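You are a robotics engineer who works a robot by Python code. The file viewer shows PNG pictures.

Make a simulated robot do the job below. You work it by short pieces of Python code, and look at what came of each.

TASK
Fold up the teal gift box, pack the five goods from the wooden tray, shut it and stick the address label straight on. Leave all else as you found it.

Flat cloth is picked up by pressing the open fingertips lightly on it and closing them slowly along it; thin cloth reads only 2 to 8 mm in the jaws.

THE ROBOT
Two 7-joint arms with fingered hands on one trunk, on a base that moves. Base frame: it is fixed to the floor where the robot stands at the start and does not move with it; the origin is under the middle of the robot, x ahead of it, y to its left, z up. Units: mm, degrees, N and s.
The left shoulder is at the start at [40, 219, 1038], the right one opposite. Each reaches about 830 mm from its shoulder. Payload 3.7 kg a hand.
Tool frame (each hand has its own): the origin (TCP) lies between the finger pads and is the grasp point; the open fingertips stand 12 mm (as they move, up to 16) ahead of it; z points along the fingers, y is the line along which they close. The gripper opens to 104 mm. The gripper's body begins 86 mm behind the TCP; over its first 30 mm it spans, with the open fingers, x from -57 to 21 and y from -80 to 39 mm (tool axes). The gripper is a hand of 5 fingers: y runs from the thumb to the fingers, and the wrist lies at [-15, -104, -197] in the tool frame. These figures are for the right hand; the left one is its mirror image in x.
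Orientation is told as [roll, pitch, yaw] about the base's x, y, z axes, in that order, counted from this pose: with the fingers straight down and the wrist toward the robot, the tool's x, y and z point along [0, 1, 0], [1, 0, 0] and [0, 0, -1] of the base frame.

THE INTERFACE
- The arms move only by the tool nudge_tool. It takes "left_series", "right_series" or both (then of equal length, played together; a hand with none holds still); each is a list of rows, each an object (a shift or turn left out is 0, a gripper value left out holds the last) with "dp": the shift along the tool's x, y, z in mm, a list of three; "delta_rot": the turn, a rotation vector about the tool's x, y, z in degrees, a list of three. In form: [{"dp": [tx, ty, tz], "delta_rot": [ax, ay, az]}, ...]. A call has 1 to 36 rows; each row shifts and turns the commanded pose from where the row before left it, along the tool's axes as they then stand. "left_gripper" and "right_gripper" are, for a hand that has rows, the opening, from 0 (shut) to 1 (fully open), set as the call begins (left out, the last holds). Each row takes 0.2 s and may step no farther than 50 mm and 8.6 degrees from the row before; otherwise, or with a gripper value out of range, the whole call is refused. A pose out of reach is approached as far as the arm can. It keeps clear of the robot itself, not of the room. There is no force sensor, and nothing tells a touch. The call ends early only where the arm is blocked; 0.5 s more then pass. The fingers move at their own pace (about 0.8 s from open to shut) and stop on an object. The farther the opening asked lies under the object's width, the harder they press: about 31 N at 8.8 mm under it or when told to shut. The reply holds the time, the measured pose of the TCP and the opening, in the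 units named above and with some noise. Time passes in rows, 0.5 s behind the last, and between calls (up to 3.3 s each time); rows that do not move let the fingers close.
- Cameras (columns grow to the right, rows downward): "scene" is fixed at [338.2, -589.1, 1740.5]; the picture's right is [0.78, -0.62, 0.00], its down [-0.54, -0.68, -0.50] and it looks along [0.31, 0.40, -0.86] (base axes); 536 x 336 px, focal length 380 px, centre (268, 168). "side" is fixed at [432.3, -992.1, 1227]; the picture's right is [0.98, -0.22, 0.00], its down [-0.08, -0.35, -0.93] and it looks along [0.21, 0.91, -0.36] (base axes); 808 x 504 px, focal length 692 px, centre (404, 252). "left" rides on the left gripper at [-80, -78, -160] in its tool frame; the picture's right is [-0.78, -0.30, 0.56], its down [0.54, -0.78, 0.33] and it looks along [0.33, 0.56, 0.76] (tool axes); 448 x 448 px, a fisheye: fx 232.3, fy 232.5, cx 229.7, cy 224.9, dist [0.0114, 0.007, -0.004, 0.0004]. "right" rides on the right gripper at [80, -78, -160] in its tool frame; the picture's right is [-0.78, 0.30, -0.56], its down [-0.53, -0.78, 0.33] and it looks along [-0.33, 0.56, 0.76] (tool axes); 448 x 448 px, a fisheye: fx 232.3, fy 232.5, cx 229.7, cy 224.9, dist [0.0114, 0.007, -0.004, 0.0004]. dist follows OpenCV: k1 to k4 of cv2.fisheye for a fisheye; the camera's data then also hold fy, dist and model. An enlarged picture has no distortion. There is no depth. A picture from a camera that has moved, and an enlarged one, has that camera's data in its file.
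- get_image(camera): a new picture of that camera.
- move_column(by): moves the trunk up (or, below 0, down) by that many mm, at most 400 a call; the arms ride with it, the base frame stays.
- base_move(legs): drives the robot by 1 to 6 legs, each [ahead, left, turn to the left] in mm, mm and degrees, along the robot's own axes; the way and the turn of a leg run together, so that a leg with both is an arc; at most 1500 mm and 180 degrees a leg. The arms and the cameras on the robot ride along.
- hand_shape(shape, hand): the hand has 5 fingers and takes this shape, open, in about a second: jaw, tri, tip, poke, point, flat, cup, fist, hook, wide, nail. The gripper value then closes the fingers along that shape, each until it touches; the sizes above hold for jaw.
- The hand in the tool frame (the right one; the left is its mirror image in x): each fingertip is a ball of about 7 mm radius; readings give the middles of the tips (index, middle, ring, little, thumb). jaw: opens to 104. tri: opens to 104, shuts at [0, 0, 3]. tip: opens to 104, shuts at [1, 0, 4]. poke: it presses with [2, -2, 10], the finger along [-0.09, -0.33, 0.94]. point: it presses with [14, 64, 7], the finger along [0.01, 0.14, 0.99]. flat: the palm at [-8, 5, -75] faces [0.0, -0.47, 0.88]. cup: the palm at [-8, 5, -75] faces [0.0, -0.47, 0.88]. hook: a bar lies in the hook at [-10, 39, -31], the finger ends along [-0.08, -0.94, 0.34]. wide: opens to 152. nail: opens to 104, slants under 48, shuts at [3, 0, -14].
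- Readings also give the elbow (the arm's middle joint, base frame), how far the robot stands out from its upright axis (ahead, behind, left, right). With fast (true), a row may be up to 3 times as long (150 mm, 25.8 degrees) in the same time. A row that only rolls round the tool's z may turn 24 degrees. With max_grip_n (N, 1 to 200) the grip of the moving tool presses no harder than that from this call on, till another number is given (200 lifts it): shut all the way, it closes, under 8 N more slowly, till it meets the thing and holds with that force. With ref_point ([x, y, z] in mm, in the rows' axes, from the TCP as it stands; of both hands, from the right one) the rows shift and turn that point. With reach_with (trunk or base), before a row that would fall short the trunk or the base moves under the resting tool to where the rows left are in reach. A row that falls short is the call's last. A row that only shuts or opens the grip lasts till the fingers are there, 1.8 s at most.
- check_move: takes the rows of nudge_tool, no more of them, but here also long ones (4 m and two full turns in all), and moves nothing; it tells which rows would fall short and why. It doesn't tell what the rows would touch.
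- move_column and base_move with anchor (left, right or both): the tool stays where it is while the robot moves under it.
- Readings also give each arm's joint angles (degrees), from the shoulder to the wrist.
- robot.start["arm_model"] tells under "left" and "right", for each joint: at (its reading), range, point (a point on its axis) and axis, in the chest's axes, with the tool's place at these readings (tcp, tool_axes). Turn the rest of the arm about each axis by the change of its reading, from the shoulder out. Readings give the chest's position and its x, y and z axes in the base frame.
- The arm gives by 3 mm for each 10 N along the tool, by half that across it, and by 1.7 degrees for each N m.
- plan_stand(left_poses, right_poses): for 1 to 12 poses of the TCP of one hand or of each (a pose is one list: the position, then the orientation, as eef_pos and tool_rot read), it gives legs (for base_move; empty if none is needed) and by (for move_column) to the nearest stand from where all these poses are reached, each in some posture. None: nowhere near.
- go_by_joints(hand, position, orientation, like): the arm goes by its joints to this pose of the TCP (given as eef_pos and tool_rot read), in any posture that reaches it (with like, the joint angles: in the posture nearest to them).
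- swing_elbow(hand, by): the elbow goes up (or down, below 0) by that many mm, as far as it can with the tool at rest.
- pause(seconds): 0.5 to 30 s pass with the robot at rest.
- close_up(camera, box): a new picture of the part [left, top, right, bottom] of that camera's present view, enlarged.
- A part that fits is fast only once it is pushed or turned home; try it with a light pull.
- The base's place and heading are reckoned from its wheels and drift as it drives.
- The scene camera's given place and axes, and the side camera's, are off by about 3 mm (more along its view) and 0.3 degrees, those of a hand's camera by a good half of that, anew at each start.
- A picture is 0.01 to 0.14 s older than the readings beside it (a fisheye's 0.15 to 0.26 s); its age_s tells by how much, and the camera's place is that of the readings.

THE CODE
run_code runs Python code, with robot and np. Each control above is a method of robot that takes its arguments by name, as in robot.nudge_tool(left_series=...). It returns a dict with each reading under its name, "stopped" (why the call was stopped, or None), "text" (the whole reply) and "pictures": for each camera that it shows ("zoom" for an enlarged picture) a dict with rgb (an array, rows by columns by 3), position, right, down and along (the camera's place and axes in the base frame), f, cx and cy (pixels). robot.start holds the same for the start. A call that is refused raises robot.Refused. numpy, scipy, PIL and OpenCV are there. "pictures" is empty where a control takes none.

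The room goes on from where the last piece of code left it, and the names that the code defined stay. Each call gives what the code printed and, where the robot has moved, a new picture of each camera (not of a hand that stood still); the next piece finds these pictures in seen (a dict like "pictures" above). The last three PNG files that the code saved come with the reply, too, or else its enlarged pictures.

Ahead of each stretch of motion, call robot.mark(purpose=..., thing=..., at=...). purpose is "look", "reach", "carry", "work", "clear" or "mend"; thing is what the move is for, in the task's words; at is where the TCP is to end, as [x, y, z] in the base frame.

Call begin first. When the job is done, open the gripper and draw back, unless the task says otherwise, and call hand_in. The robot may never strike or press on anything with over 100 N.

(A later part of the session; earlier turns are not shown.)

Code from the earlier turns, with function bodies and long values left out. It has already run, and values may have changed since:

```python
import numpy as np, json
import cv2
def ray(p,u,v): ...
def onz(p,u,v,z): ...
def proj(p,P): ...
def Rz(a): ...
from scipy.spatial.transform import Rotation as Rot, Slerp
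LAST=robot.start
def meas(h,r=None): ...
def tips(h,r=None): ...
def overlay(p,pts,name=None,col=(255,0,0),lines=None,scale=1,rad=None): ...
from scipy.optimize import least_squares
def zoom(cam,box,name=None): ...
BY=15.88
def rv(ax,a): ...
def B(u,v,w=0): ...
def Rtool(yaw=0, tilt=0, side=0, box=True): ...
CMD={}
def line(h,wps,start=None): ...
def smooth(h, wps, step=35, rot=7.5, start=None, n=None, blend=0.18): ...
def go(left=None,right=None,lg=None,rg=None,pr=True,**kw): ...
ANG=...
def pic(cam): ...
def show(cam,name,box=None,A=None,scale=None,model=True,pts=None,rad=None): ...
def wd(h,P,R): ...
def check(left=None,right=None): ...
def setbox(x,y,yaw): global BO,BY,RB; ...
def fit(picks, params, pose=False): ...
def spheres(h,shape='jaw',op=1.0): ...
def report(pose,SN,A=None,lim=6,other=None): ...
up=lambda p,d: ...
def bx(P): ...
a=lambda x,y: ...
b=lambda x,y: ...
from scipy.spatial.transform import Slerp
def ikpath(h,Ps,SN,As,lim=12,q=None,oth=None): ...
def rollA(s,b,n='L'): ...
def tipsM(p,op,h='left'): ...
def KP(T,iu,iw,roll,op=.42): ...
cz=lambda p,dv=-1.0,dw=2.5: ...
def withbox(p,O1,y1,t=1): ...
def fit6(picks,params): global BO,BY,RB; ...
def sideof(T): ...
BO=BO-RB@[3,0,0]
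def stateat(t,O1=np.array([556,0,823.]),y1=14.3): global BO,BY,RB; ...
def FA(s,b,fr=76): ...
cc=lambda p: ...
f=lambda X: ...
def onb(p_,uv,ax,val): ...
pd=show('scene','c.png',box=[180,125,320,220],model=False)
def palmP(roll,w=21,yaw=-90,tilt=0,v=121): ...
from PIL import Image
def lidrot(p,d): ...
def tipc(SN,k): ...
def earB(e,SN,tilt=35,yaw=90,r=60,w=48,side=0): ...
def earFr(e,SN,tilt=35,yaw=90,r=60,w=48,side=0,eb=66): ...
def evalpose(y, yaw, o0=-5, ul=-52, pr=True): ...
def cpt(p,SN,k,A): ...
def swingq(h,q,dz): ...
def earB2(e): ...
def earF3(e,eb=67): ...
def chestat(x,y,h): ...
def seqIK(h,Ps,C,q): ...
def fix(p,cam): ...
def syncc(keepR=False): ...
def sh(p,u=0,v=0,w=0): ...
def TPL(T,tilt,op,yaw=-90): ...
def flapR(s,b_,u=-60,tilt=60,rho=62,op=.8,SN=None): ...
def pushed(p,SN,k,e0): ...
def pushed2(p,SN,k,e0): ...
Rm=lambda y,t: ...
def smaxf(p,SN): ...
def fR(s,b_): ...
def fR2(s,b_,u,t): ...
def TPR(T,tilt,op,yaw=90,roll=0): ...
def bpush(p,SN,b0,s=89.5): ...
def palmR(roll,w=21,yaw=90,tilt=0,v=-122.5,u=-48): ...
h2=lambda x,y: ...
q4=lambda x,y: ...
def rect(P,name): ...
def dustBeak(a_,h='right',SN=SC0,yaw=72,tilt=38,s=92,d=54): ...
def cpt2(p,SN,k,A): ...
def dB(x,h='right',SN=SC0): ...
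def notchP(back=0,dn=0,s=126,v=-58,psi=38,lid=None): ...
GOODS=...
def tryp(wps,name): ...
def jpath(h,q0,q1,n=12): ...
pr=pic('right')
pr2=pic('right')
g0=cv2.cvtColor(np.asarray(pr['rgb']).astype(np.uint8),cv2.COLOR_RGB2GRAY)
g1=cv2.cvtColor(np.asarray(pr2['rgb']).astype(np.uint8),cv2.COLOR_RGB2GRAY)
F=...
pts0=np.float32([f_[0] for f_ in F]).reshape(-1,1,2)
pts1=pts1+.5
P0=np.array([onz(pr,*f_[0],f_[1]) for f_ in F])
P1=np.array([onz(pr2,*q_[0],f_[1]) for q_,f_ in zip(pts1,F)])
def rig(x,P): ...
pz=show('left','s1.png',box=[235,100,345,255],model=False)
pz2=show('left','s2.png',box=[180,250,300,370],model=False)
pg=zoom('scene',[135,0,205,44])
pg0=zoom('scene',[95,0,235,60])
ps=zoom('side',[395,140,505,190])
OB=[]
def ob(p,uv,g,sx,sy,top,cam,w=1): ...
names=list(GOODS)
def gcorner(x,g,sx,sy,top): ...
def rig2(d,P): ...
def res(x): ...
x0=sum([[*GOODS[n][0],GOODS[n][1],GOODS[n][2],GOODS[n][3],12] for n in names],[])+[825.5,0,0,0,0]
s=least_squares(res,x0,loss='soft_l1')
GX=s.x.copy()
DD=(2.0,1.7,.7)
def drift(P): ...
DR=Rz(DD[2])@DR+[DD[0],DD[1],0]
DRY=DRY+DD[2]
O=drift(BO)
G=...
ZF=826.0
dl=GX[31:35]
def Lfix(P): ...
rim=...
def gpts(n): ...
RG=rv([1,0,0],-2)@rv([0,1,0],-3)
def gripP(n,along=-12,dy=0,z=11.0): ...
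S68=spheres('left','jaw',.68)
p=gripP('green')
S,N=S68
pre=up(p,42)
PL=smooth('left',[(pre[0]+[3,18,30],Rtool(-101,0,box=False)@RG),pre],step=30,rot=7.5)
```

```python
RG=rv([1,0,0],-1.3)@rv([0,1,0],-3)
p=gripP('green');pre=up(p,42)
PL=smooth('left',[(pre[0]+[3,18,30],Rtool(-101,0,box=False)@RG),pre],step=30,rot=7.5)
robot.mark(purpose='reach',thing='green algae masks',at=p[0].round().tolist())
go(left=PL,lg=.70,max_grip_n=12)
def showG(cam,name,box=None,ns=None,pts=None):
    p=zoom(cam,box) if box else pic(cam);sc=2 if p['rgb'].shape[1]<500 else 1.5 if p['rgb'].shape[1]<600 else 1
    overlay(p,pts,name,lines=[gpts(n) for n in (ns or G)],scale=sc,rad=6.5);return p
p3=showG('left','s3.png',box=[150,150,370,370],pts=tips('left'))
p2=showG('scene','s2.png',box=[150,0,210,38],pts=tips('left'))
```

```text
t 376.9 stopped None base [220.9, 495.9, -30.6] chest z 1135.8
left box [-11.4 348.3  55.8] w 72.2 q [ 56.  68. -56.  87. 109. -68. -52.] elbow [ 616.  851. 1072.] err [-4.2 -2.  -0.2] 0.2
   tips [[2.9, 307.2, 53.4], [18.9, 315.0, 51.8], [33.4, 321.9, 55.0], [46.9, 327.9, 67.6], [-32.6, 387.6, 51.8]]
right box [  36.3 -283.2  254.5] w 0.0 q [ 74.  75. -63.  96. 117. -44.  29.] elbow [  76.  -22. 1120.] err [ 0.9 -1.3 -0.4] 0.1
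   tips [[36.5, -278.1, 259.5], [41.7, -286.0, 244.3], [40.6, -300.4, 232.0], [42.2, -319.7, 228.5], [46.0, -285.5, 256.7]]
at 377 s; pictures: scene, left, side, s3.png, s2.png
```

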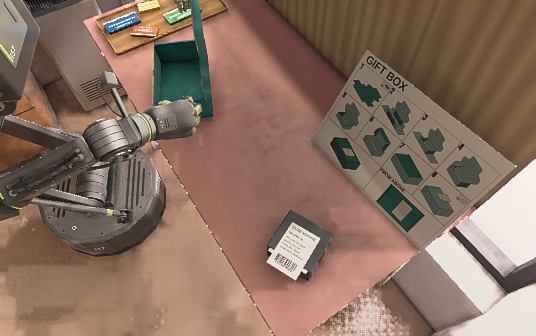

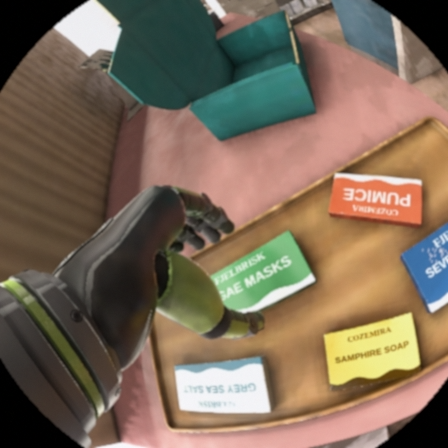

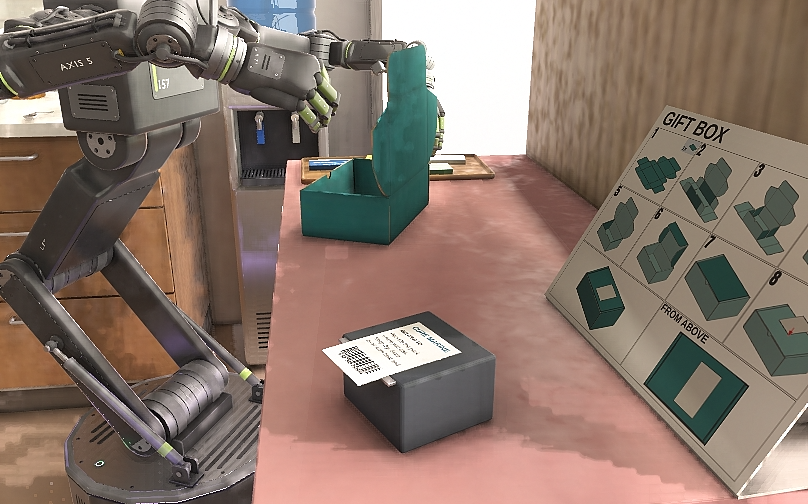

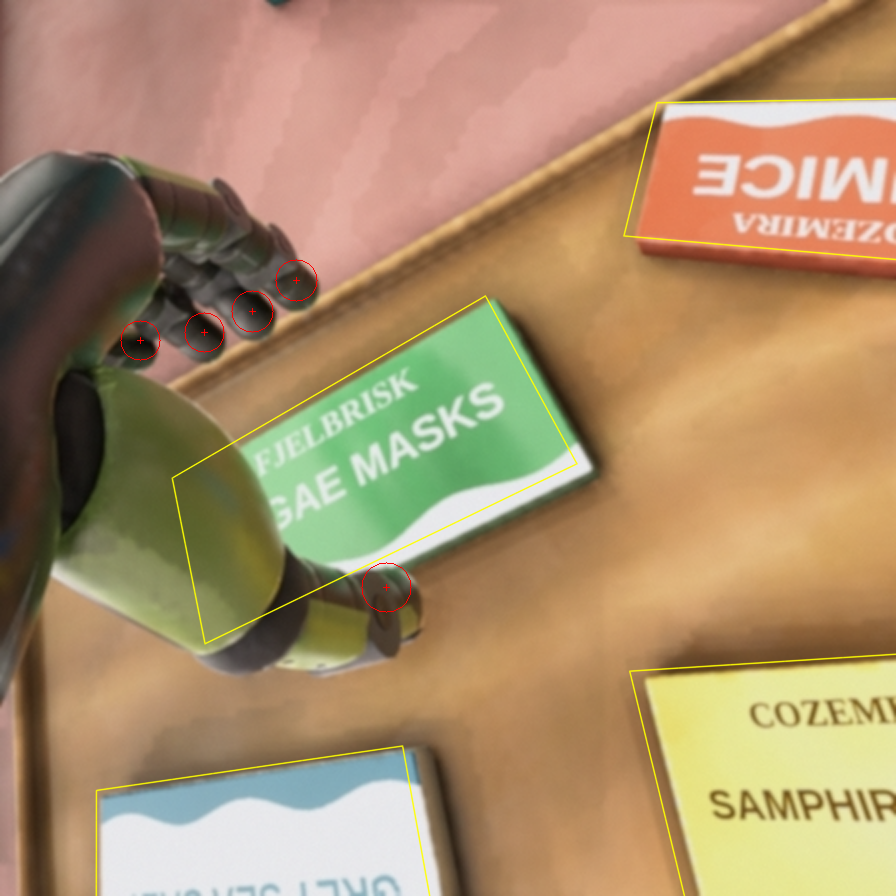

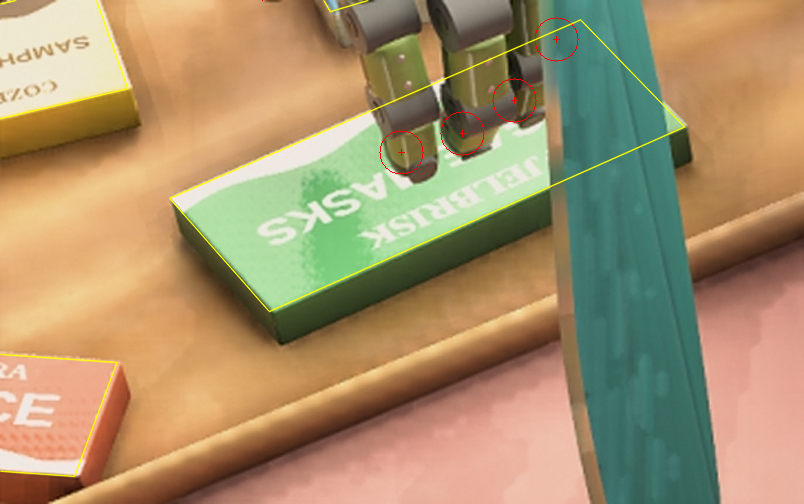

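```python
DD=(-1.16,0.,.37)
DR=Rz(DD[2])@DR+[DD[0],DD[1],0];DRY=DRY+DD[2]
O=drift(BO);setbox(O[0],O[1],BY+DD[2])
for n in G:G[n]['c']=drift([*G[n]['c'],0])[:2];G[n]['th']+=DD[2]
ANG['lid']=8
eL=meas('left')[0]-CMD['left'][0];print(eL.round(1))
def comp(p,e): return (p[0]-e,p[1])
p=comp(gripP('green'),eL*[.8,.8,1])
PL=line('left',[(p[0]+[0,0,8],p[1],18),(p[0],p[1],8)])
go(left=PL)
robot.mark(purpose='reach',thing='green algae masks',at=p[0].round().tolist())
go(left=[p],lg=0,max_grip_n=12)
print(((tips('left'))[:,2]-ZF).round(1))
p3=showG('left','s3.png',box=[150,150,370,370],pts=tips('left'))
```

```text
[-4.6  0.3 -0.2]
t 378.0 stopped None base [220.9, 495.9, -30.6] chest z 1135.8
left box [ -5.3 352.3  15.5] w 72.2 q [ 52.  66. -56.  84. 108. -64. -55.] elbow [ 614.  845. 1056.] err [-1.4  0.3  1.3] 0.3
   tips [[9.1, 311.2, 13.0], [25.1, 319.0, 11.5], [39.6, 325.9, 14.7], [53.1, 331.9, 27.3], [-26.5, 391.6, 11.6]]
right box [  35.8 -283.1  254.5] w 0.0 q [ 74.  75. -63.  96. 117. -44.  29.] elbow [  76.  -22. 1120.] err [ 0.9 -1.4 -0.4] 0.0
   tips [[36.1, -278.0, 259.5], [41.2, -285.9, 244.3], [39.9, -300.4, 232.0], [41.4, -319.7, 228.5], [45.5, -285.5, 256.7]]
t 378.9 stopped None base [220.9, 495.9, -30.6] chest z 1135.8
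left box [ -5.3 352.   15.6] w 55.5 q [ 51.  66. -56.  84. 108. -64. -55.] elbow [ 614.  845. 1056.] err [-1.4  0.1  1.4] 0.2
   tips [[4.6, 320.1, 12.3], [19.5, 325.9, 12.2], [35.0, 335.5, 13.7], [46.3, 345.8, 26.5], [-22.6, 384.8, 12.2]]
right box [  35.9 -283.3  254.4] w 0.0 q [ 74.  75. -63.  96. 117. -44.  29.] elbow [  76.  -22. 1120.] err [ 1.  -1.6 -0.5] 0.0
   tips [[36.2, -278.2, 259.4], [41.3, -286.1, 244.2], [40.0, -300.6, 231.9], [41.5, -319.8, 228.4], [45.6, -285.7, 256.6]]
[ 9.3  9.2 10.7 23.5  9.2]
at 379 s; pictures: scene, left, side, s3.png
```

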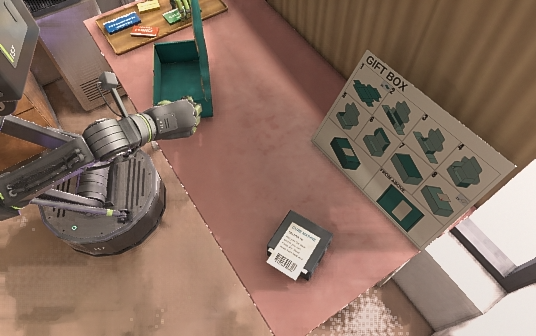

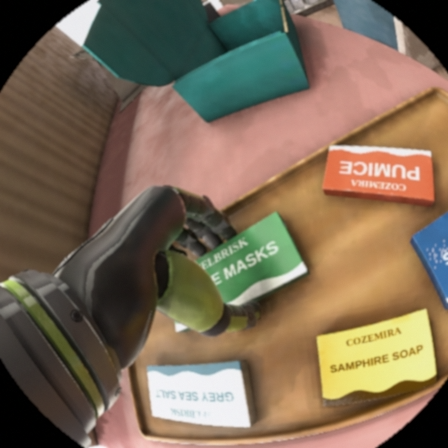

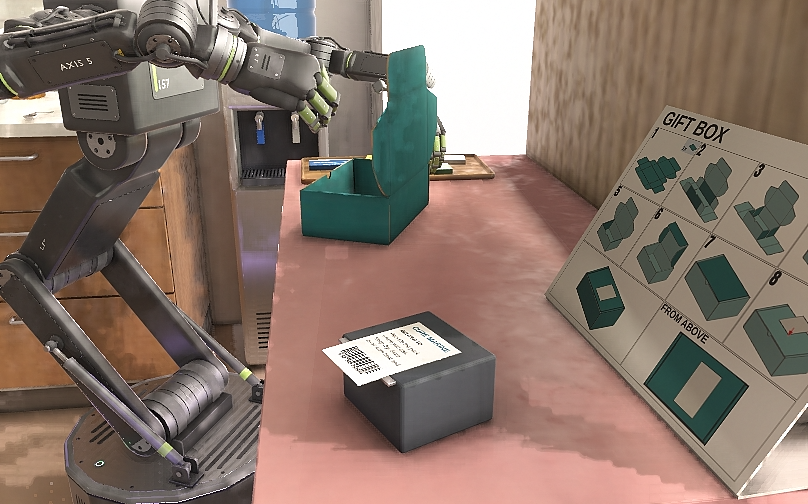

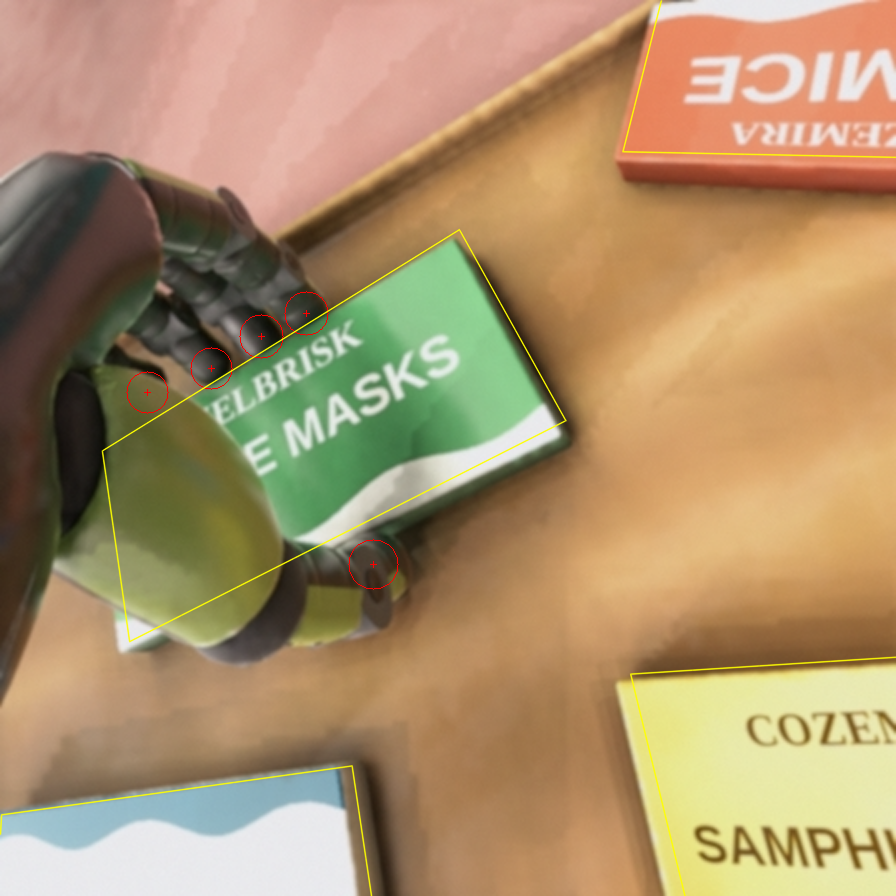

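```python
def heldS(n,op,along=-12,lengthwise=False):
    g=G[n];S,N=spheres('left','jaw',op);E=[]
    for t in np.linspace(-1,1,5):
        for sy in(-1,1):
            for z in(1.5,12):
                a_,b_=(t*g['L']/2-along,sy*g['W']/2) if not lengthwise else (t*g['W']/2-along,sy*g['L']/2)
                E.append([a_,b_,z,0.5])
    return np.vstack([S,E]),np.r_[N,['good']*len(E)]
def placeP(u,v,w0,gap=1.2): return (B(u,v,w0+12.5+gap),Rtool(-90,0)@RG)
def carry(pp,hi=118):
    p0=CMD['left'];s0=bx(p0[0]);u,v,w=bx(pp[0]);sl=Slerp([0,1],Rot.from_matrix([p0[1],pp[1]]));Rt=lambda t:sl(t).as_matrix()
    um=min(-24,(s0[0]*.35+u*.65)-10)
    P=line('left',[(p0[0]+[0,0,10],p0[1],10)])
    P+=smooth('left',[(p0[0]+[0,0,48],Rt(.08)),(B(min(s0[0]*.8,-18),s0[1]*.6+190*.4,hi-8),Rt(.55)),(B(um,150,hi+4),Rt(.92)),(B(u-8,v+12,hi-8),Rt(1)),(B(u-1,v,max(w+40,72)),Rt(1)),(pp[0]+[0,0,14],pp[1])],step=32,rot=7.5,start=P[-1])
    return P
pp=placeP(-8,44,0);PL=carry(pp);HS=heldS('green',.53)
q=ikpath('left',PL,HS,{},14)
if check(left=PL+[pp]):
    robot.mark(purpose='carry',thing='green algae masks',at=pp[0].round().tolist())
    go(left=PL)
p2=show('scene','s2.png',box=[140,20,230,110])
p3=show('left','s3.png',box=[130,110,390,370])
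```

```text
0 [ -4. 352.  24.] 482 [ 47  64 -46  84 104 -69 -53] 0 [ 613  845 1041] good/table:10 ('table', 146)
1 [ -4. 352.  57.] 480 [ 50  64 -45  84 104 -74 -52] 0 [ 617  843 1049]  ('table', 154)
2 [ -6. 342.  81.] 479 [ 54  63 -45  85 105 -78 -53] 0 [ 623  836 1055]  ('table', 160)
3 [-13. 313. 101.] 468 [ 58  62 -48  88 106 -81 -51] 0 [ 631  827 1060]  ('table', 165)
4 [-19. 283. 111.] 459 [ 61  60 -51  90 107 -81 -50] 0 [ 639  815 1064]  ('table', 169)
5 [-22. 253. 115.] 451 [ 64  58 -54  92 107 -80 -48] 0 [ 646  803 1066]  ('table', 171)
6 [-24. 222. 119.] 446 [ 66  55 -57  94 107 -80 -45] 0 [ 654  786 1067]  ('table', 172)
7 [-24. 190. 121.] 444 [ 69  51 -59  95 106 -79 -43] 0 [ 661  766 1068]  ('dustL', 165)
8 [-24. 158. 122.] 445 [ 70  47 -61  94 105 -78 -42] 0 [ 668  743 1068]  ('dustL', 143)
9 [-23. 124. 121.] 447 [ 72  42 -63  94 104 -77 -39] 0 [ 674  719 1068]  ('dustL', 123)
10 [-22.  88. 118.] 452 [ 73  37 -65  92 102 -75 -36] 0 [ 677  691 1066]  ('dustL', 105)
11 [-18.  61. 112.] 460 [ 73  33 -66  90 100 -74 -36] 0 [ 677  667 1064]  ('tuck', 85)
12 [-11.  47.  92.] 470 [ 71  30 -67  87  98 -73 -37] 0 [ 674  653 1054]  ('dustL', 71)
13 [-9. 44. 59.] 476 [ 68  29 -67  85  96 -71 -39] 0 [ 669  650 1036] good/back:13 ('dustL', 54)
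14 [-8. 44. 28.] 482 [ 64  29 -67  84  94 -69 -42] 0 [ 663  650 1019] good/bottom:11 good/back:10 wrist/dustL:7 good/table:14 ('dustL', 45)
check 16 rows: ok
t 383.1 stopped None base [220.9, 495.9, -30.6] chest z 1139.2
left box [-9.6 45.2 26.3] w 51.4 q [ 63.  30. -66.  85.  93. -69. -42.] elbow [ 661.  653. 1017.] err [-1.6  1.2 -1.4] 0.3
   tips [[-15.6, 10.9, 23.0], [0.3, 10.5, 22.9], [18.5, 11.9, 26.0], [34.9, 15.5, 37.4], [-9.6, 80.0, 22.5]]
right box [  35.5 -283.9  253.2] w 0.0 q [ 74.  75. -63.  96. 117. -44.  28.] elbow [  75.  -23. 1121.] err [ 0.6 -2.1 -1.7] 0.0
   tips [[35.8, -278.7, 258.2], [40.9, -286.7, 243.0], [39.7, -301.1, 230.7], [41.1, -320.4, 227.2], [45.2, -286.3, 255.4]]
at 383 s; pictures: scene, left, side, s2.png, s3.png
```

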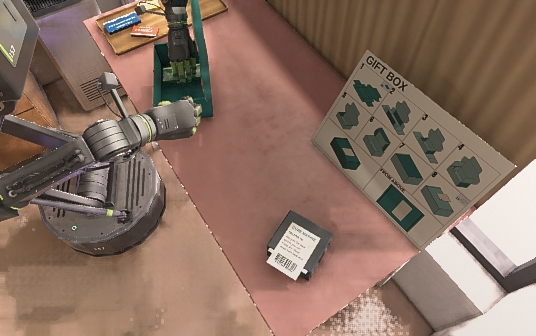

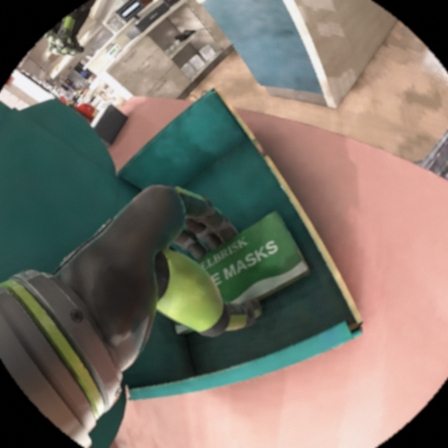

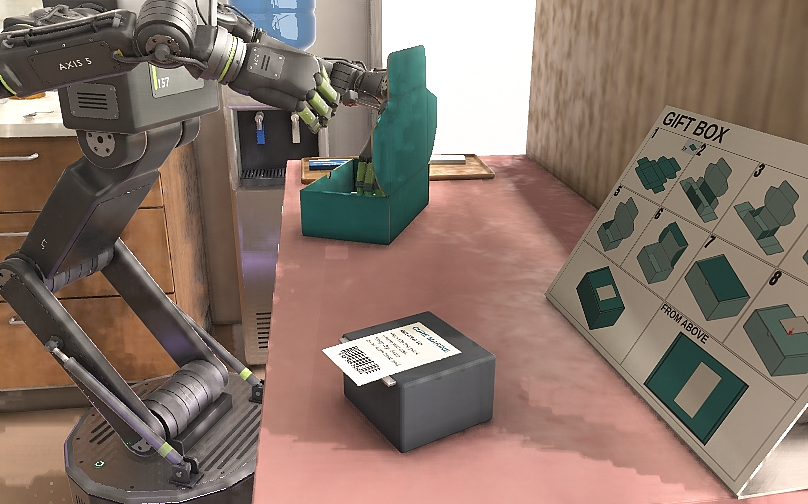

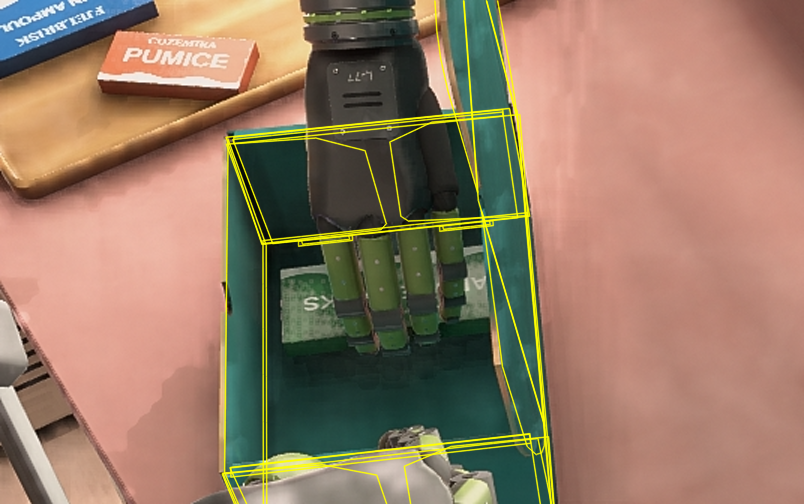

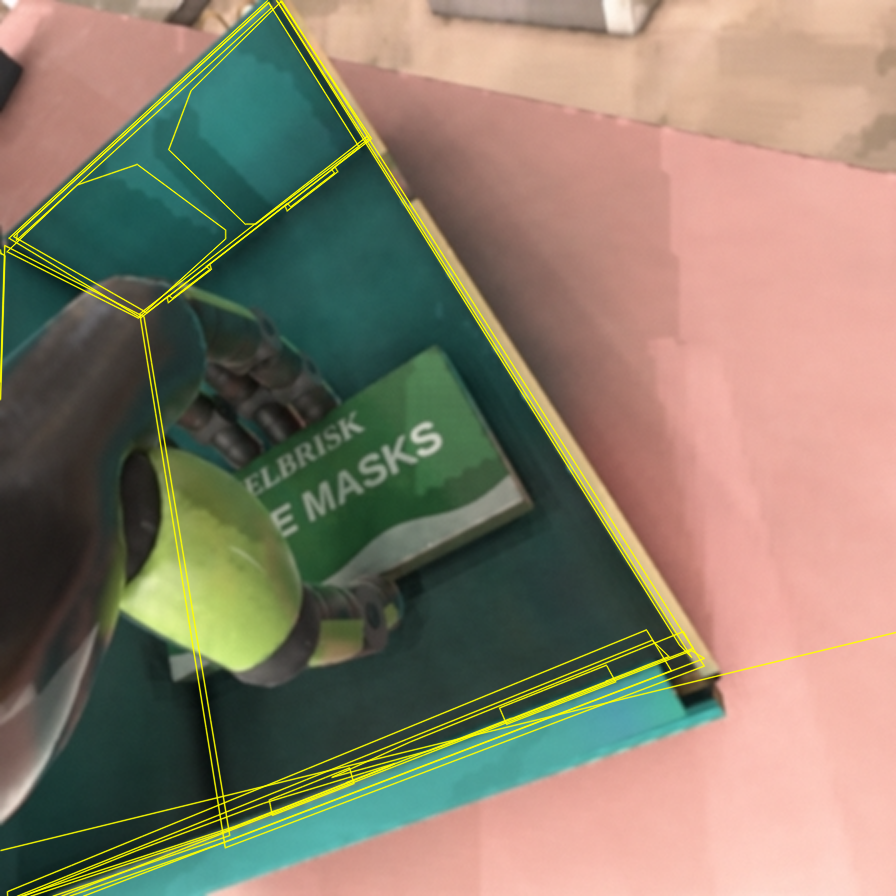

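```python
pS=zoom('side',[280,40,460,260])
fit([(p2,a(226,132),'sideL',(-80,206.5,-3)),(p2,a(511,103),'sideL',(80,206.5,-3)),(p3,b(724,711),'sideL',(-80,206.5,-3)),(p3,b(5,248),'sideR',(80,-206.5,-3)),(pS,(401,468),'sideR',(80,-125,-3)),(pS,(204,445),'sideR',(-80,-125,-3)),(pS,(491,377),'sideL',(80,125,-3))],[],pose=True)
eB=meas('left')[0]-CMD['left'][0]
pc=CMD['left'];pd_=(pc[0]-[0,0,bx(meas('left')[0])[2]-13.2],pc[1])
go(left=line('left',[(*pd_,7)]),pr=False)
def leave(nxt,op,hi=112,stop=42):
    p0=CMD['left'];u,v,w=bx(p0[0]);s1=bx(nxt[0]);sl=Slerp([0,1],Rot.from_matrix([p0[1],nxt[1]]));Rt=lambda t:sl(t).as_matrix()
    P=[p0]+line('left',[(p0[0]+[0,0,10],p0[1],10)])
    um=min(-20,s1[0]*.35+u*.65-5)
    P+=smooth('left',[(B(u-2,v,max(w+45,70)),Rt(0)),(B(u-10,v+22,hi-6),Rt(.05)),(B(um,160,hi),Rt(.4)),(B(min(s1[0]*.85,-12),s1[1]*.7+190*.3,hi-16),Rt(.85)),(nxt[0]+[0,0,stop],nxt[1])],step=36,rot=7.5,start=P[-1])
    return P
eT=np.array([-2.5,.3,.5])
nx=comp(gripP('blue',z=11.5),eT);PL=leave(nx,.68)
q=ikpath('left',PL[1::2],S68,{},12)
if check(left=PL+[nx]):
    robot.mark(purpose='reach',thing='blue ampoules',at=nx[0].round().tolist())
    go(left=PL,lg=.68)
p3=showG('left','s3.png',box=[150,150,370,370],pts=tips('left'),ns=['blue','orange','yellow'])
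p2=show('scene','s2.png',box=[140,20,230,110],model=False)
```

```text
{} [630.5 248.  823. ] -31.57 res [ 9.5 11.8 10.4 26.2 11.5 15.3 29.8]
0 [ 5. 45. 25.] 482 [ 63  29 -66  83  93 -70 -43] 0 [ 659  649 1015] wrist/lid:11 adapt/dustL:10 wrist/dustL:-1 ('dustL', 38)
1 [ 1. 53. 93.] 466 [ 69  31 -64  88  96 -74 -37] 0 [ 671  657 1048]  ('dustL', 69)
2 [-28.  99. 110.] 426 [ 69  42 -63  99  98 -73 -32] 0 [ 670  716 1058]  ('dustL', 118)
3 [-74. 155. 112.] 374 [ 65  56 -60 112 101 -70 -28] 0 [ 648  794 1067]  ('table', 172)
4 [-119.  207.  110.] 333 [ 58  71 -56 122 104 -66 -30] 0 [ 608  864 1087]  ('table', 192)
5 [-164.  258.  102.] 304 [ 50  89 -54 128 112 -57 -38] 0 [ 550  923 1133]  ('table', 200)
6 [-202.  302.   81.] 294 [ 54 102 -68 130 119 -49 -51] 0 [ 496  952 1174]  ('table', 200)
check 16 rows: ok
t 388.0 stopped None base [220.9, 495.9, -30.6] chest z 1140.3
left box [-218.6  324.1   55. ] w 70.6 q [ 49. 107. -72. 129. 122. -42. -60.] elbow [ 481.  957. 1189.] err [-0.2  2.8 -1. ] 0.1
   tips [[-203.8, 283.8, 52.9], [-189.9, 291.2, 51.9], [-173.8, 298.9, 54.4], [-159.6, 303.8, 66.9], [-238.1, 362.1, 50.8]]
right box [  61.5 -279.5  254.1] w 0.0 q [ 74.  75. -63.  95. 117. -44.  28.] elbow [  76.  -23. 1120.] err [-0.9 -1.  -0.8] 0.1
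   tips [[61.5, -274.3, 259.1], [67.0, -282.0, 243.9], [66.4, -296.5, 231.6], [68.8, -315.7, 228.1], [71.3, -281.4, 256.3]]
at 388 s; pictures: scene, left, side, s3.png, s2.png
```

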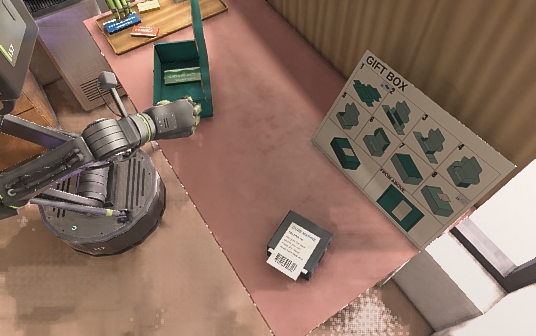

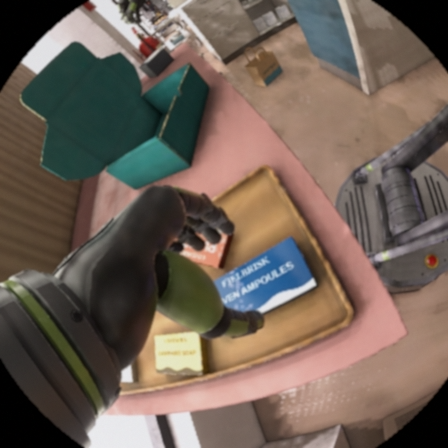

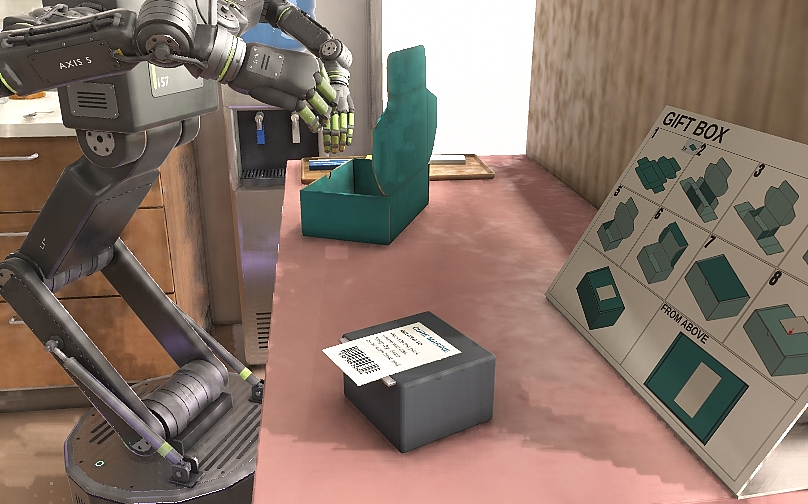

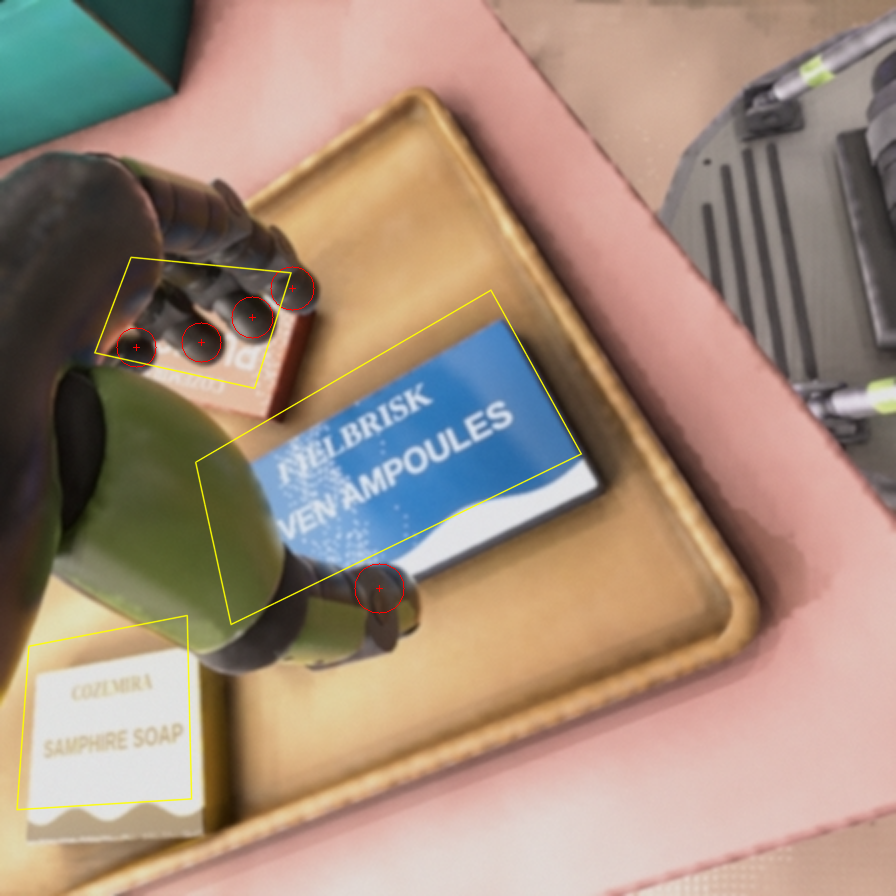

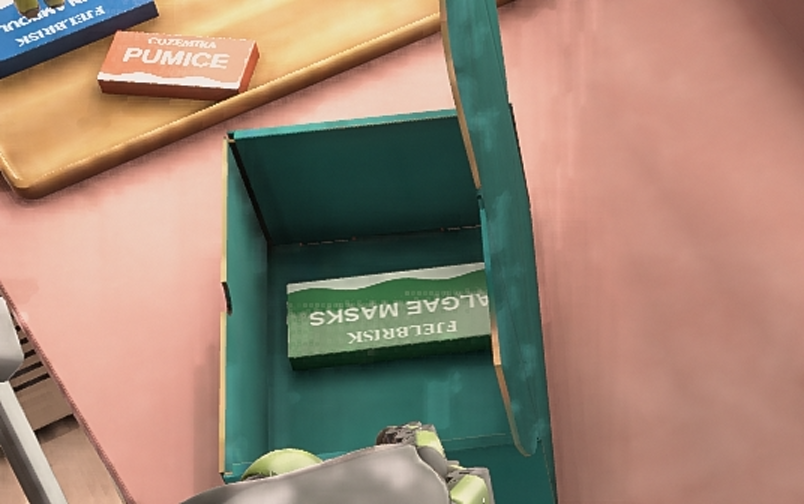

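```python
import inspect
setbox(644,242,-29)
print(G)
print(nx)
print(DR,DRY)
```

```text
{'green': {'c': array([819.90898066, 550.74813378]), 'th': -1.5524361171795311, 'L': 128.95555670563834, 'W': 56.87921636378204, 'H': 10.811104617725373}, 'blue': {'c': array([622.04642806, 635.52275767]), 'th': -4.297706053196727, 'L': 118.9325095440954, 'W': 55.438038484061074, 'H': 11.295446052706888}, 'white': {'c': array([890.17930209, 639.59934648]), 'th': -11.42316865323092, 'L': 109.05142945593445, 'W': 54.75736549510746, 'H': 10.71207706670129}, 'orange': {'c': array([664.77773037, 545.33946126]), 'th': -43.310270619340564, 'L': 88.83756339475937, 'W': 44.31644519615298, 'H': 10.924710462160848}, 'yellow': {'c': array([741.02192949, 661.88791219]), 'th': -16.670567566689723, 'L': 74.18622481726966, 'W': 49.045639578695415, 'H': 11.473447601023892}}
(array([612.58017044, 636.1220233 , 837.        ]), array([[ 0.99573254, -0.07491951, -0.05388663],
       [-0.07602013, -0.99693147, -0.01867054],
       [-0.05232249,  0.02268733, -0.9983725 ]]))
[2.24468597 6.24010613 0.        ] 1.0699999999999998
at 388 s; pictures: none, as the robot has not moved
```

```python
print(meas('left'),tips('left'))
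ps=pic('scene')
print([proj(ps,P) for P in tips('left')], proj(ps,[622,636,837]))
c=proj(ps,[680,610,850])
p1=showG('scene','a.png',[c[0]-45,c[1]-28,c[0]+45,c[1]+28],ns=['blue','white','orange','yellow'],pts=tips('left'))
p2=showG('left','b.png',None,ns=['blue','white','orange','yellow'],pts=tips('left'))
pd=pic('side');c=proj(pd,[640,620,860]);print(c)
p3=showG('side','c.png',[c[0]-70,c[1]-44,c[0]+70,c[1]+44],ns=['blue','white','orange','yellow'],pts=tips('left'))
```

```text
(array([613.9, 638.6, 878. ]), array([[ 0.99595321, -0.07321935, -0.05211652],
       [-0.07428914, -0.99705778, -0.01889209],
       [-0.05057992,  0.02268733, -0.9984623 ]])) [[605.42991463 596.44929829 875.93457041]
 [621.17751784 595.57086877 874.92890904]
 [638.93183228 593.62224364 877.44429744]
 [653.58136788 590.4218856  889.86036828]
 [617.26539643 681.18390253 873.81367081]]
[array([[118.69772793,  20.52634335]]), array([[123.10159924,  19.04515604]]), array([[127.81066626,  16.63837929]]), array([[130.95184645,  12.32608958]]), array([[111.24176706,   6.97415456]])] [[121.7310684   21.94365778]]
Traceback (most recent call last):
  File "code232", line 6, in <module>
    p1=showG('scene','a.png',[c[0]-45,c[1]-28,c[0]+45,c[1]+28],ns=['blue','white','orange','yellow'],pts=tips('left'))
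                                      ~^^^
IndexError: index 1 is out of bounds for axis 0 with size 1
at 388 s; pictures: none, as the robot has not moved
```

```python
p1=showG('scene','a.png',[95,0,185,56],ns=['blue','white','orange','yellow'],pts=tips('left'))
p2=showG('left','b.png',None,ns=['blue','white','orange','yellow'],pts=tips('left'))
pd=pic('side');c=proj(pd,[640,620,860])[0];print(c)
p3=showG('side','c.png',[c[0]-70,c[1]-44,c[0]+70,c[1]+44],ns=['blue','white','orange','yellow'],pts=tips('left'))
```

```text
[342.05007495 154.07044198]
at 388 s; pictures: a.png, b.png, c.png
```

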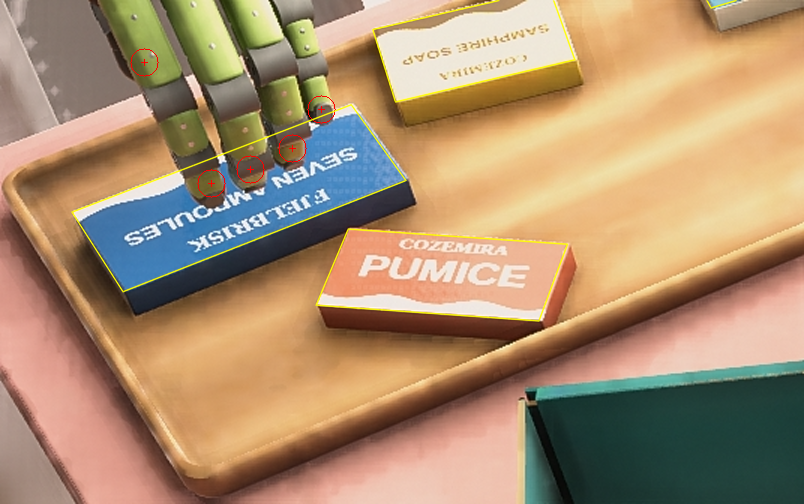

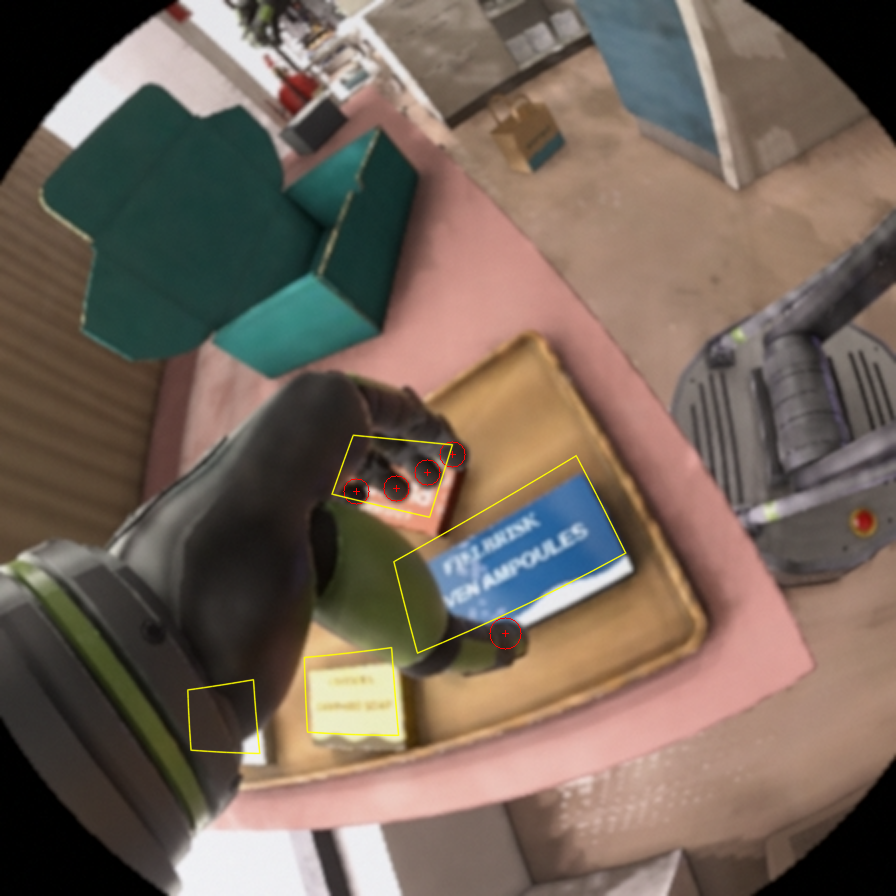

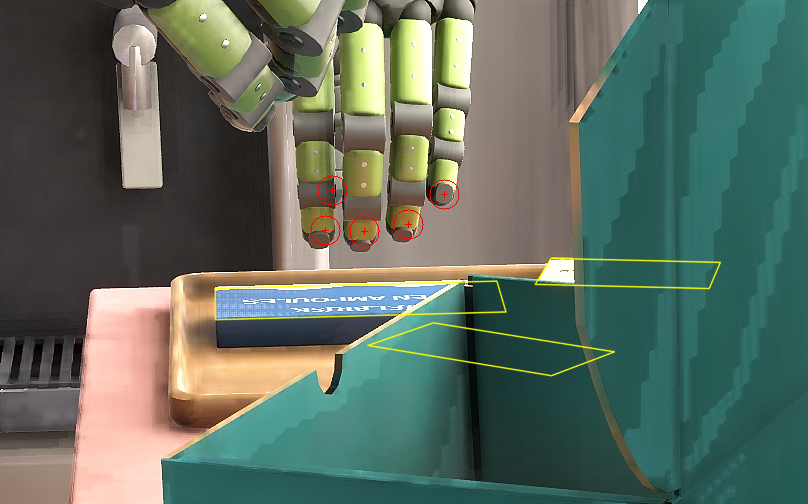

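```python
want=gripP('blue',z=12.0)
e=meas('left')[0]-CMD['left'][0];print(e)
pg=comp(want,e)
robot.mark(purpose='reach',thing='blue pack of ampoules from the wooden tray',at=[float(x) for x in want[0]])
go(left=line('left',[(pg[0],pg[1],14)]))
print(meas('left')[0]-want[0])
go(left=[pg],lg=0,max_grip_n=12)
print(meas('left')[0]-want[0],LAST['left_gripper_opening'] if 'left_gripper_opening' in LAST else [k for k in LAST.keys()])
print(tips('left'))
p1=showG('scene','a.png',[95,0,185,56],ns=['blue','white','orange','yellow'],pts=tips('left'))
p2=show('scene','b.png',[140,20,230,110])
```

```text
[ 1.31982956  2.4779767  -1.        ]
t 389.6 stopped None base [220.9, 495.9, -30.6] chest z 1140.3
left box [-218.9  324.9   16. ] w 70.6 q [ 45. 102. -76. 128. 118. -36. -60.] elbow [ 500.  950. 1180.] err [ 2.  -0.8  0. ] 0.3
   tips [[-205.8, 284.0, 13.8], [-191.6, 290.8, 12.8], [-175.2, 297.7, 15.3], [-160.8, 302.0, 27.8], [-236.6, 363.8, 12.0]]
right box [  34.2 -283.6  254.1] w 0.0 q [ 74.  75. -63.  95. 117. -44.  28.] elbow [  76.  -23. 1120.] err [-0.9 -1.3 -0.8] 0.0
   tips [[34.5, -278.4, 259.1], [39.6, -286.4, 243.9], [38.3, -300.8, 231.6], [39.8, -320.1, 228.1], [43.9, -286.0, 256.3]]
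[ 0.01982956 -4.1220233   1.        ]
t 390.9 stopped None base [220.9, 495.9, -30.6] chest z 1140.3
left box [-218.9  325.    16.1] w 49.8 q [ 45. 102. -76. 128. 118. -36. -60.] elbow [ 500.  950. 1180.] err [ 1.9 -0.7  0.1] 0.3
   tips [[-210.3, 291.6, 13.2], [-195.7, 301.4, 12.0], [-181.1, 306.8, 14.9], [-168.4, 316.5, 26.4], [-234.3, 355.4, 12.5]]
right box [  34.3 -283.5  254.1] w 0.0 q [ 74.  75. -63.  95. 117. -44.  28.] elbow [  76.  -23. 1120.] err [-0.8 -1.2 -0.8] 0.0
   tips [[34.6, -278.4, 259.1], [39.7, -286.3, 243.9], [38.4, -300.8, 231.6], [39.9, -320.1, 228.1], [44.0, -286.0, 256.3]]
[ 0.01982956 -4.0220233   1.1       ] ['stopped', 'text', 't', 'left_eef_pos', 'left_tool_rot', 'left_width', 'left_shape', 'left_fingertips', 'left_joint angles', 'left_elbow', 'right_eef_pos', 'right_tool_rot', 'right_width', 'right_shape', 'right_fingertips', 'right_joint angles', 'right_elbow', "left joints allow a turn about the tool's z of", 'trunk travel left (down, up)', 'robot x, y, heading', 'stands out', 'chest position', 'chest axes', 'pictures']
[[601.45088485 598.98271363 836.24907404]
 [618.97223655 600.48091897 835.04590523]
 [634.29713047 598.10709607 837.91863761]
 [650.19571612 600.47013617 849.40084192]
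 [611.35093295 666.43701489 835.50322585]]
at 391 s; pictures: scene, left, side, a.png, b.png
```

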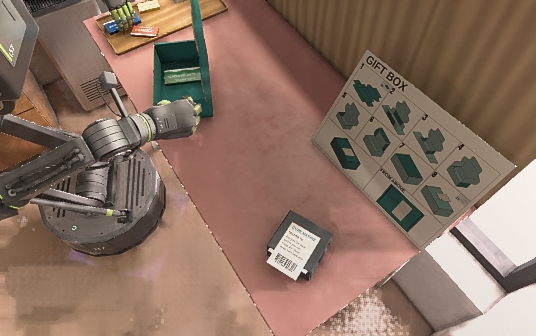

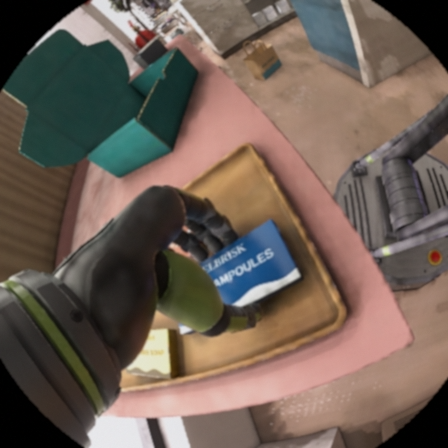

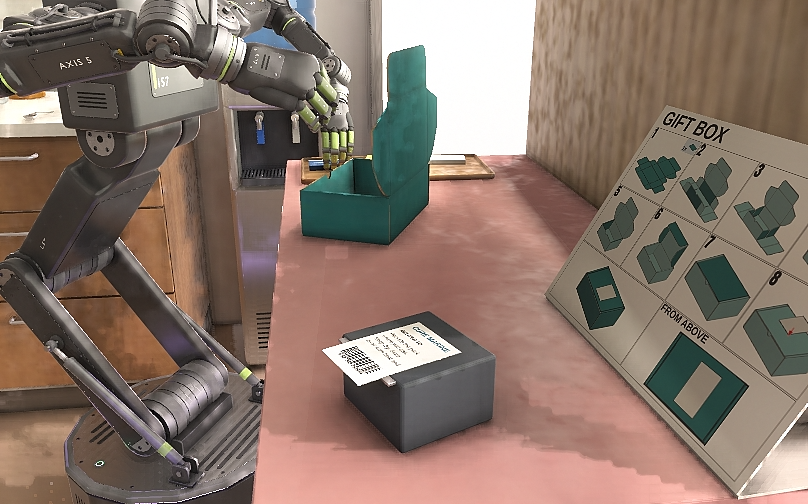

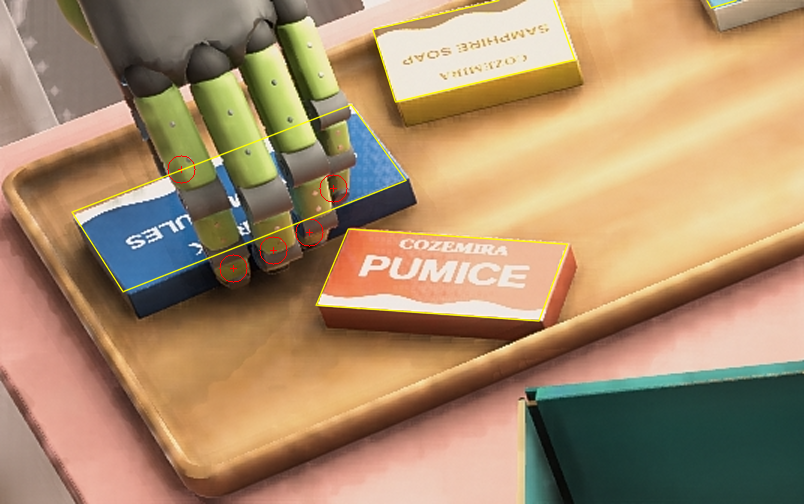

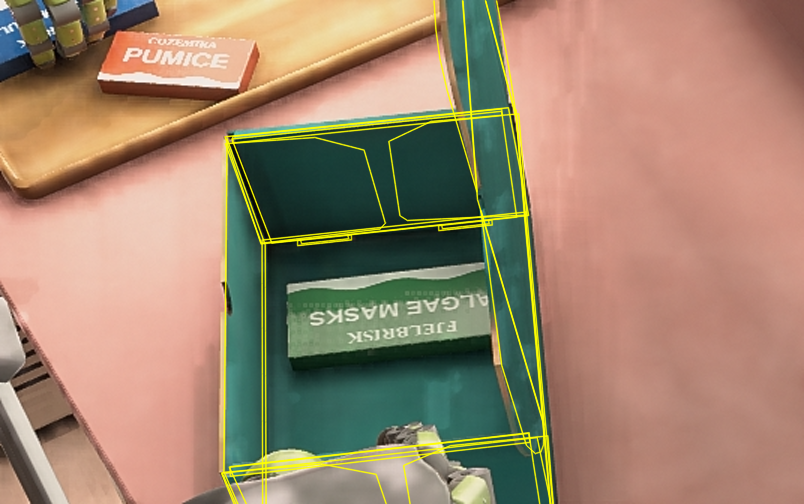

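```python
pp=placeP(-8,-42,3.0)   # floor top w=3
print(pp[0],bx(pp[0]))
P=carry(pp)
SN=heldS('blue',0.53)
oth=(meas('right'),spheres('right','jaw',0))
for p in P+[pp]:print(bx(p[0]).round(),wd('left',*p),report(p,SN,lim=10,other=oth))
print(report(pp,spheres('left','jaw',0.66),lim=12))
check(left=P+[pp])
print(B(0,0,0))
```

```text
[616.64103829 209.14444926 839.7       ] [ -8. -42.  17.]
[-221.  326.   26.] 301.0 
[-221.  326.   58.] 295.0 
[-215.  319.   81.] 296.0 
[-197.  297.  100.] 301.0 
[-177.  271.  110.] 311.0 
[-160.  249.  114.] 320.0 
[-142.  224.  118.] 332.0 
[-123.  199.  120.] 347.0 
[-106.  173.  122.] 363.0 
[-91. 147. 122.] 379.0 
[-76. 117. 122.] 394.0 
[-62.  85. 121.] 410.0 
[-49.  52. 120.] 428.0 
[-37.  21. 118.] 447.0 
[-27.  -6. 115.] 465.0 
[-18. -26. 111.] 480.0 
[-11. -38.  94.] 491.0 wrist/tuck:5
[ -9. -42.  61.] 498.0 wrist/lid:10 wrist/tuck:5
[ -8. -42.  31.] 504.0 wrist/lid:6 wrist/tuck:6
[ -8. -42.  17.] 506.0 good/bottom:-0 itip/bottom:7 mtip/bottom:5 rtip/bottom:9 ttip/bottom:5 wrist/lid:7 wrist/tuck:10 good/table:3 itip/table:10 mtip/table:8 ttip/table:8
itip/bottom:7 m2/bottom:12 mtip/bottom:6 rtip/bottom:9 ttip/bottom:5 wrist/lid:7 wrist/tuck:10 m1/inR:11 itip/table:10 mtip/table:9 rtip/table:12 ttip/table:8
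check 20 rows: ok
[644. 242. 823.]
at 391 s; pictures: scene, side
```

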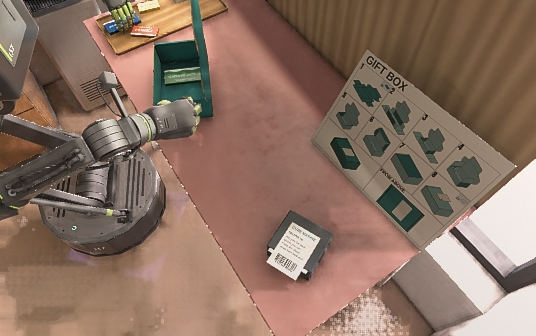

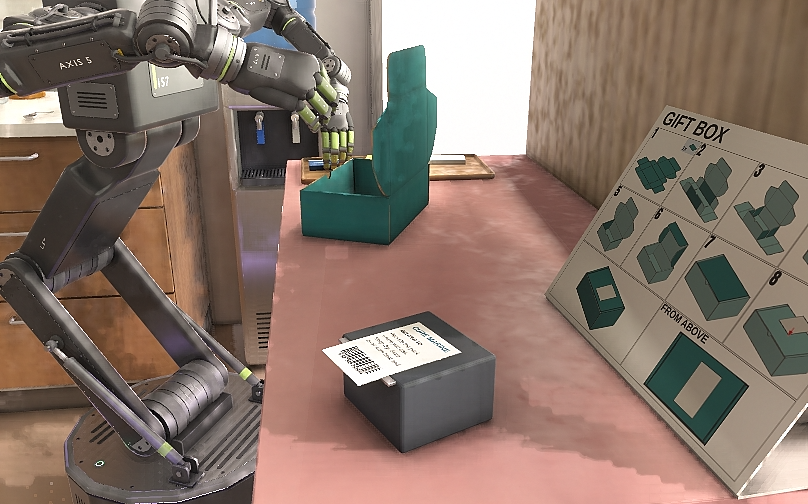

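```python
pp=placeP(-13,-42,0.0)
P=carry(pp)
print([ (bx(p[0]).round().tolist(),report(p,SN,lim=8,other=oth)) for p in P[-5:]])
robot.mark(purpose='carry',thing='blue pack of ampoules into the gift box',at=[float(x) for x in pp[0]])
go(left=P)
p2=show('scene','b.png',[140,20,230,110],pts=tips('left'))
```

```text
[([-31.0, -8.0, 115.0], ''), ([-23.0, -27.0, 111.0], ''), ([-16.0, -39.0, 91.0], ''), ([-14.0, -42.0, 58.0], ''), ([-13.0, -42.0, 28.0], '')]
t 396.0 stopped None base [220.9, 495.9, -30.6] chest z 1137.6
left box [-15.9 -40.7  26. ] w 48.8 q [ 65.  18. -70.  80.  88. -66. -34.] elbow [ 652.  588. 1015.] err [-2.9  1.3 -1.7] 0.2
   tips [[-22.5, -71.0, 23.7], [-4.7, -71.9, 21.9], [11.1, -73.4, 24.3], [27.6, -68.0, 35.6], [-16.4, -6.7, 22.6]]
right box [  36.4 -284.7  253. ] w 0.0 q [ 74.  75. -63.  96. 116. -44.  29.] elbow [  72.  -24. 1123.] err [ 1.3 -2.4 -1.9] 0.0
   tips [[36.7, -279.6, 258.0], [41.8, -287.6, 242.8], [40.6, -302.0, 230.5], [42.0, -321.3, 227.0], [46.1, -287.2, 255.2]]
at 396 s; pictures: scene, left, side, b.png
```

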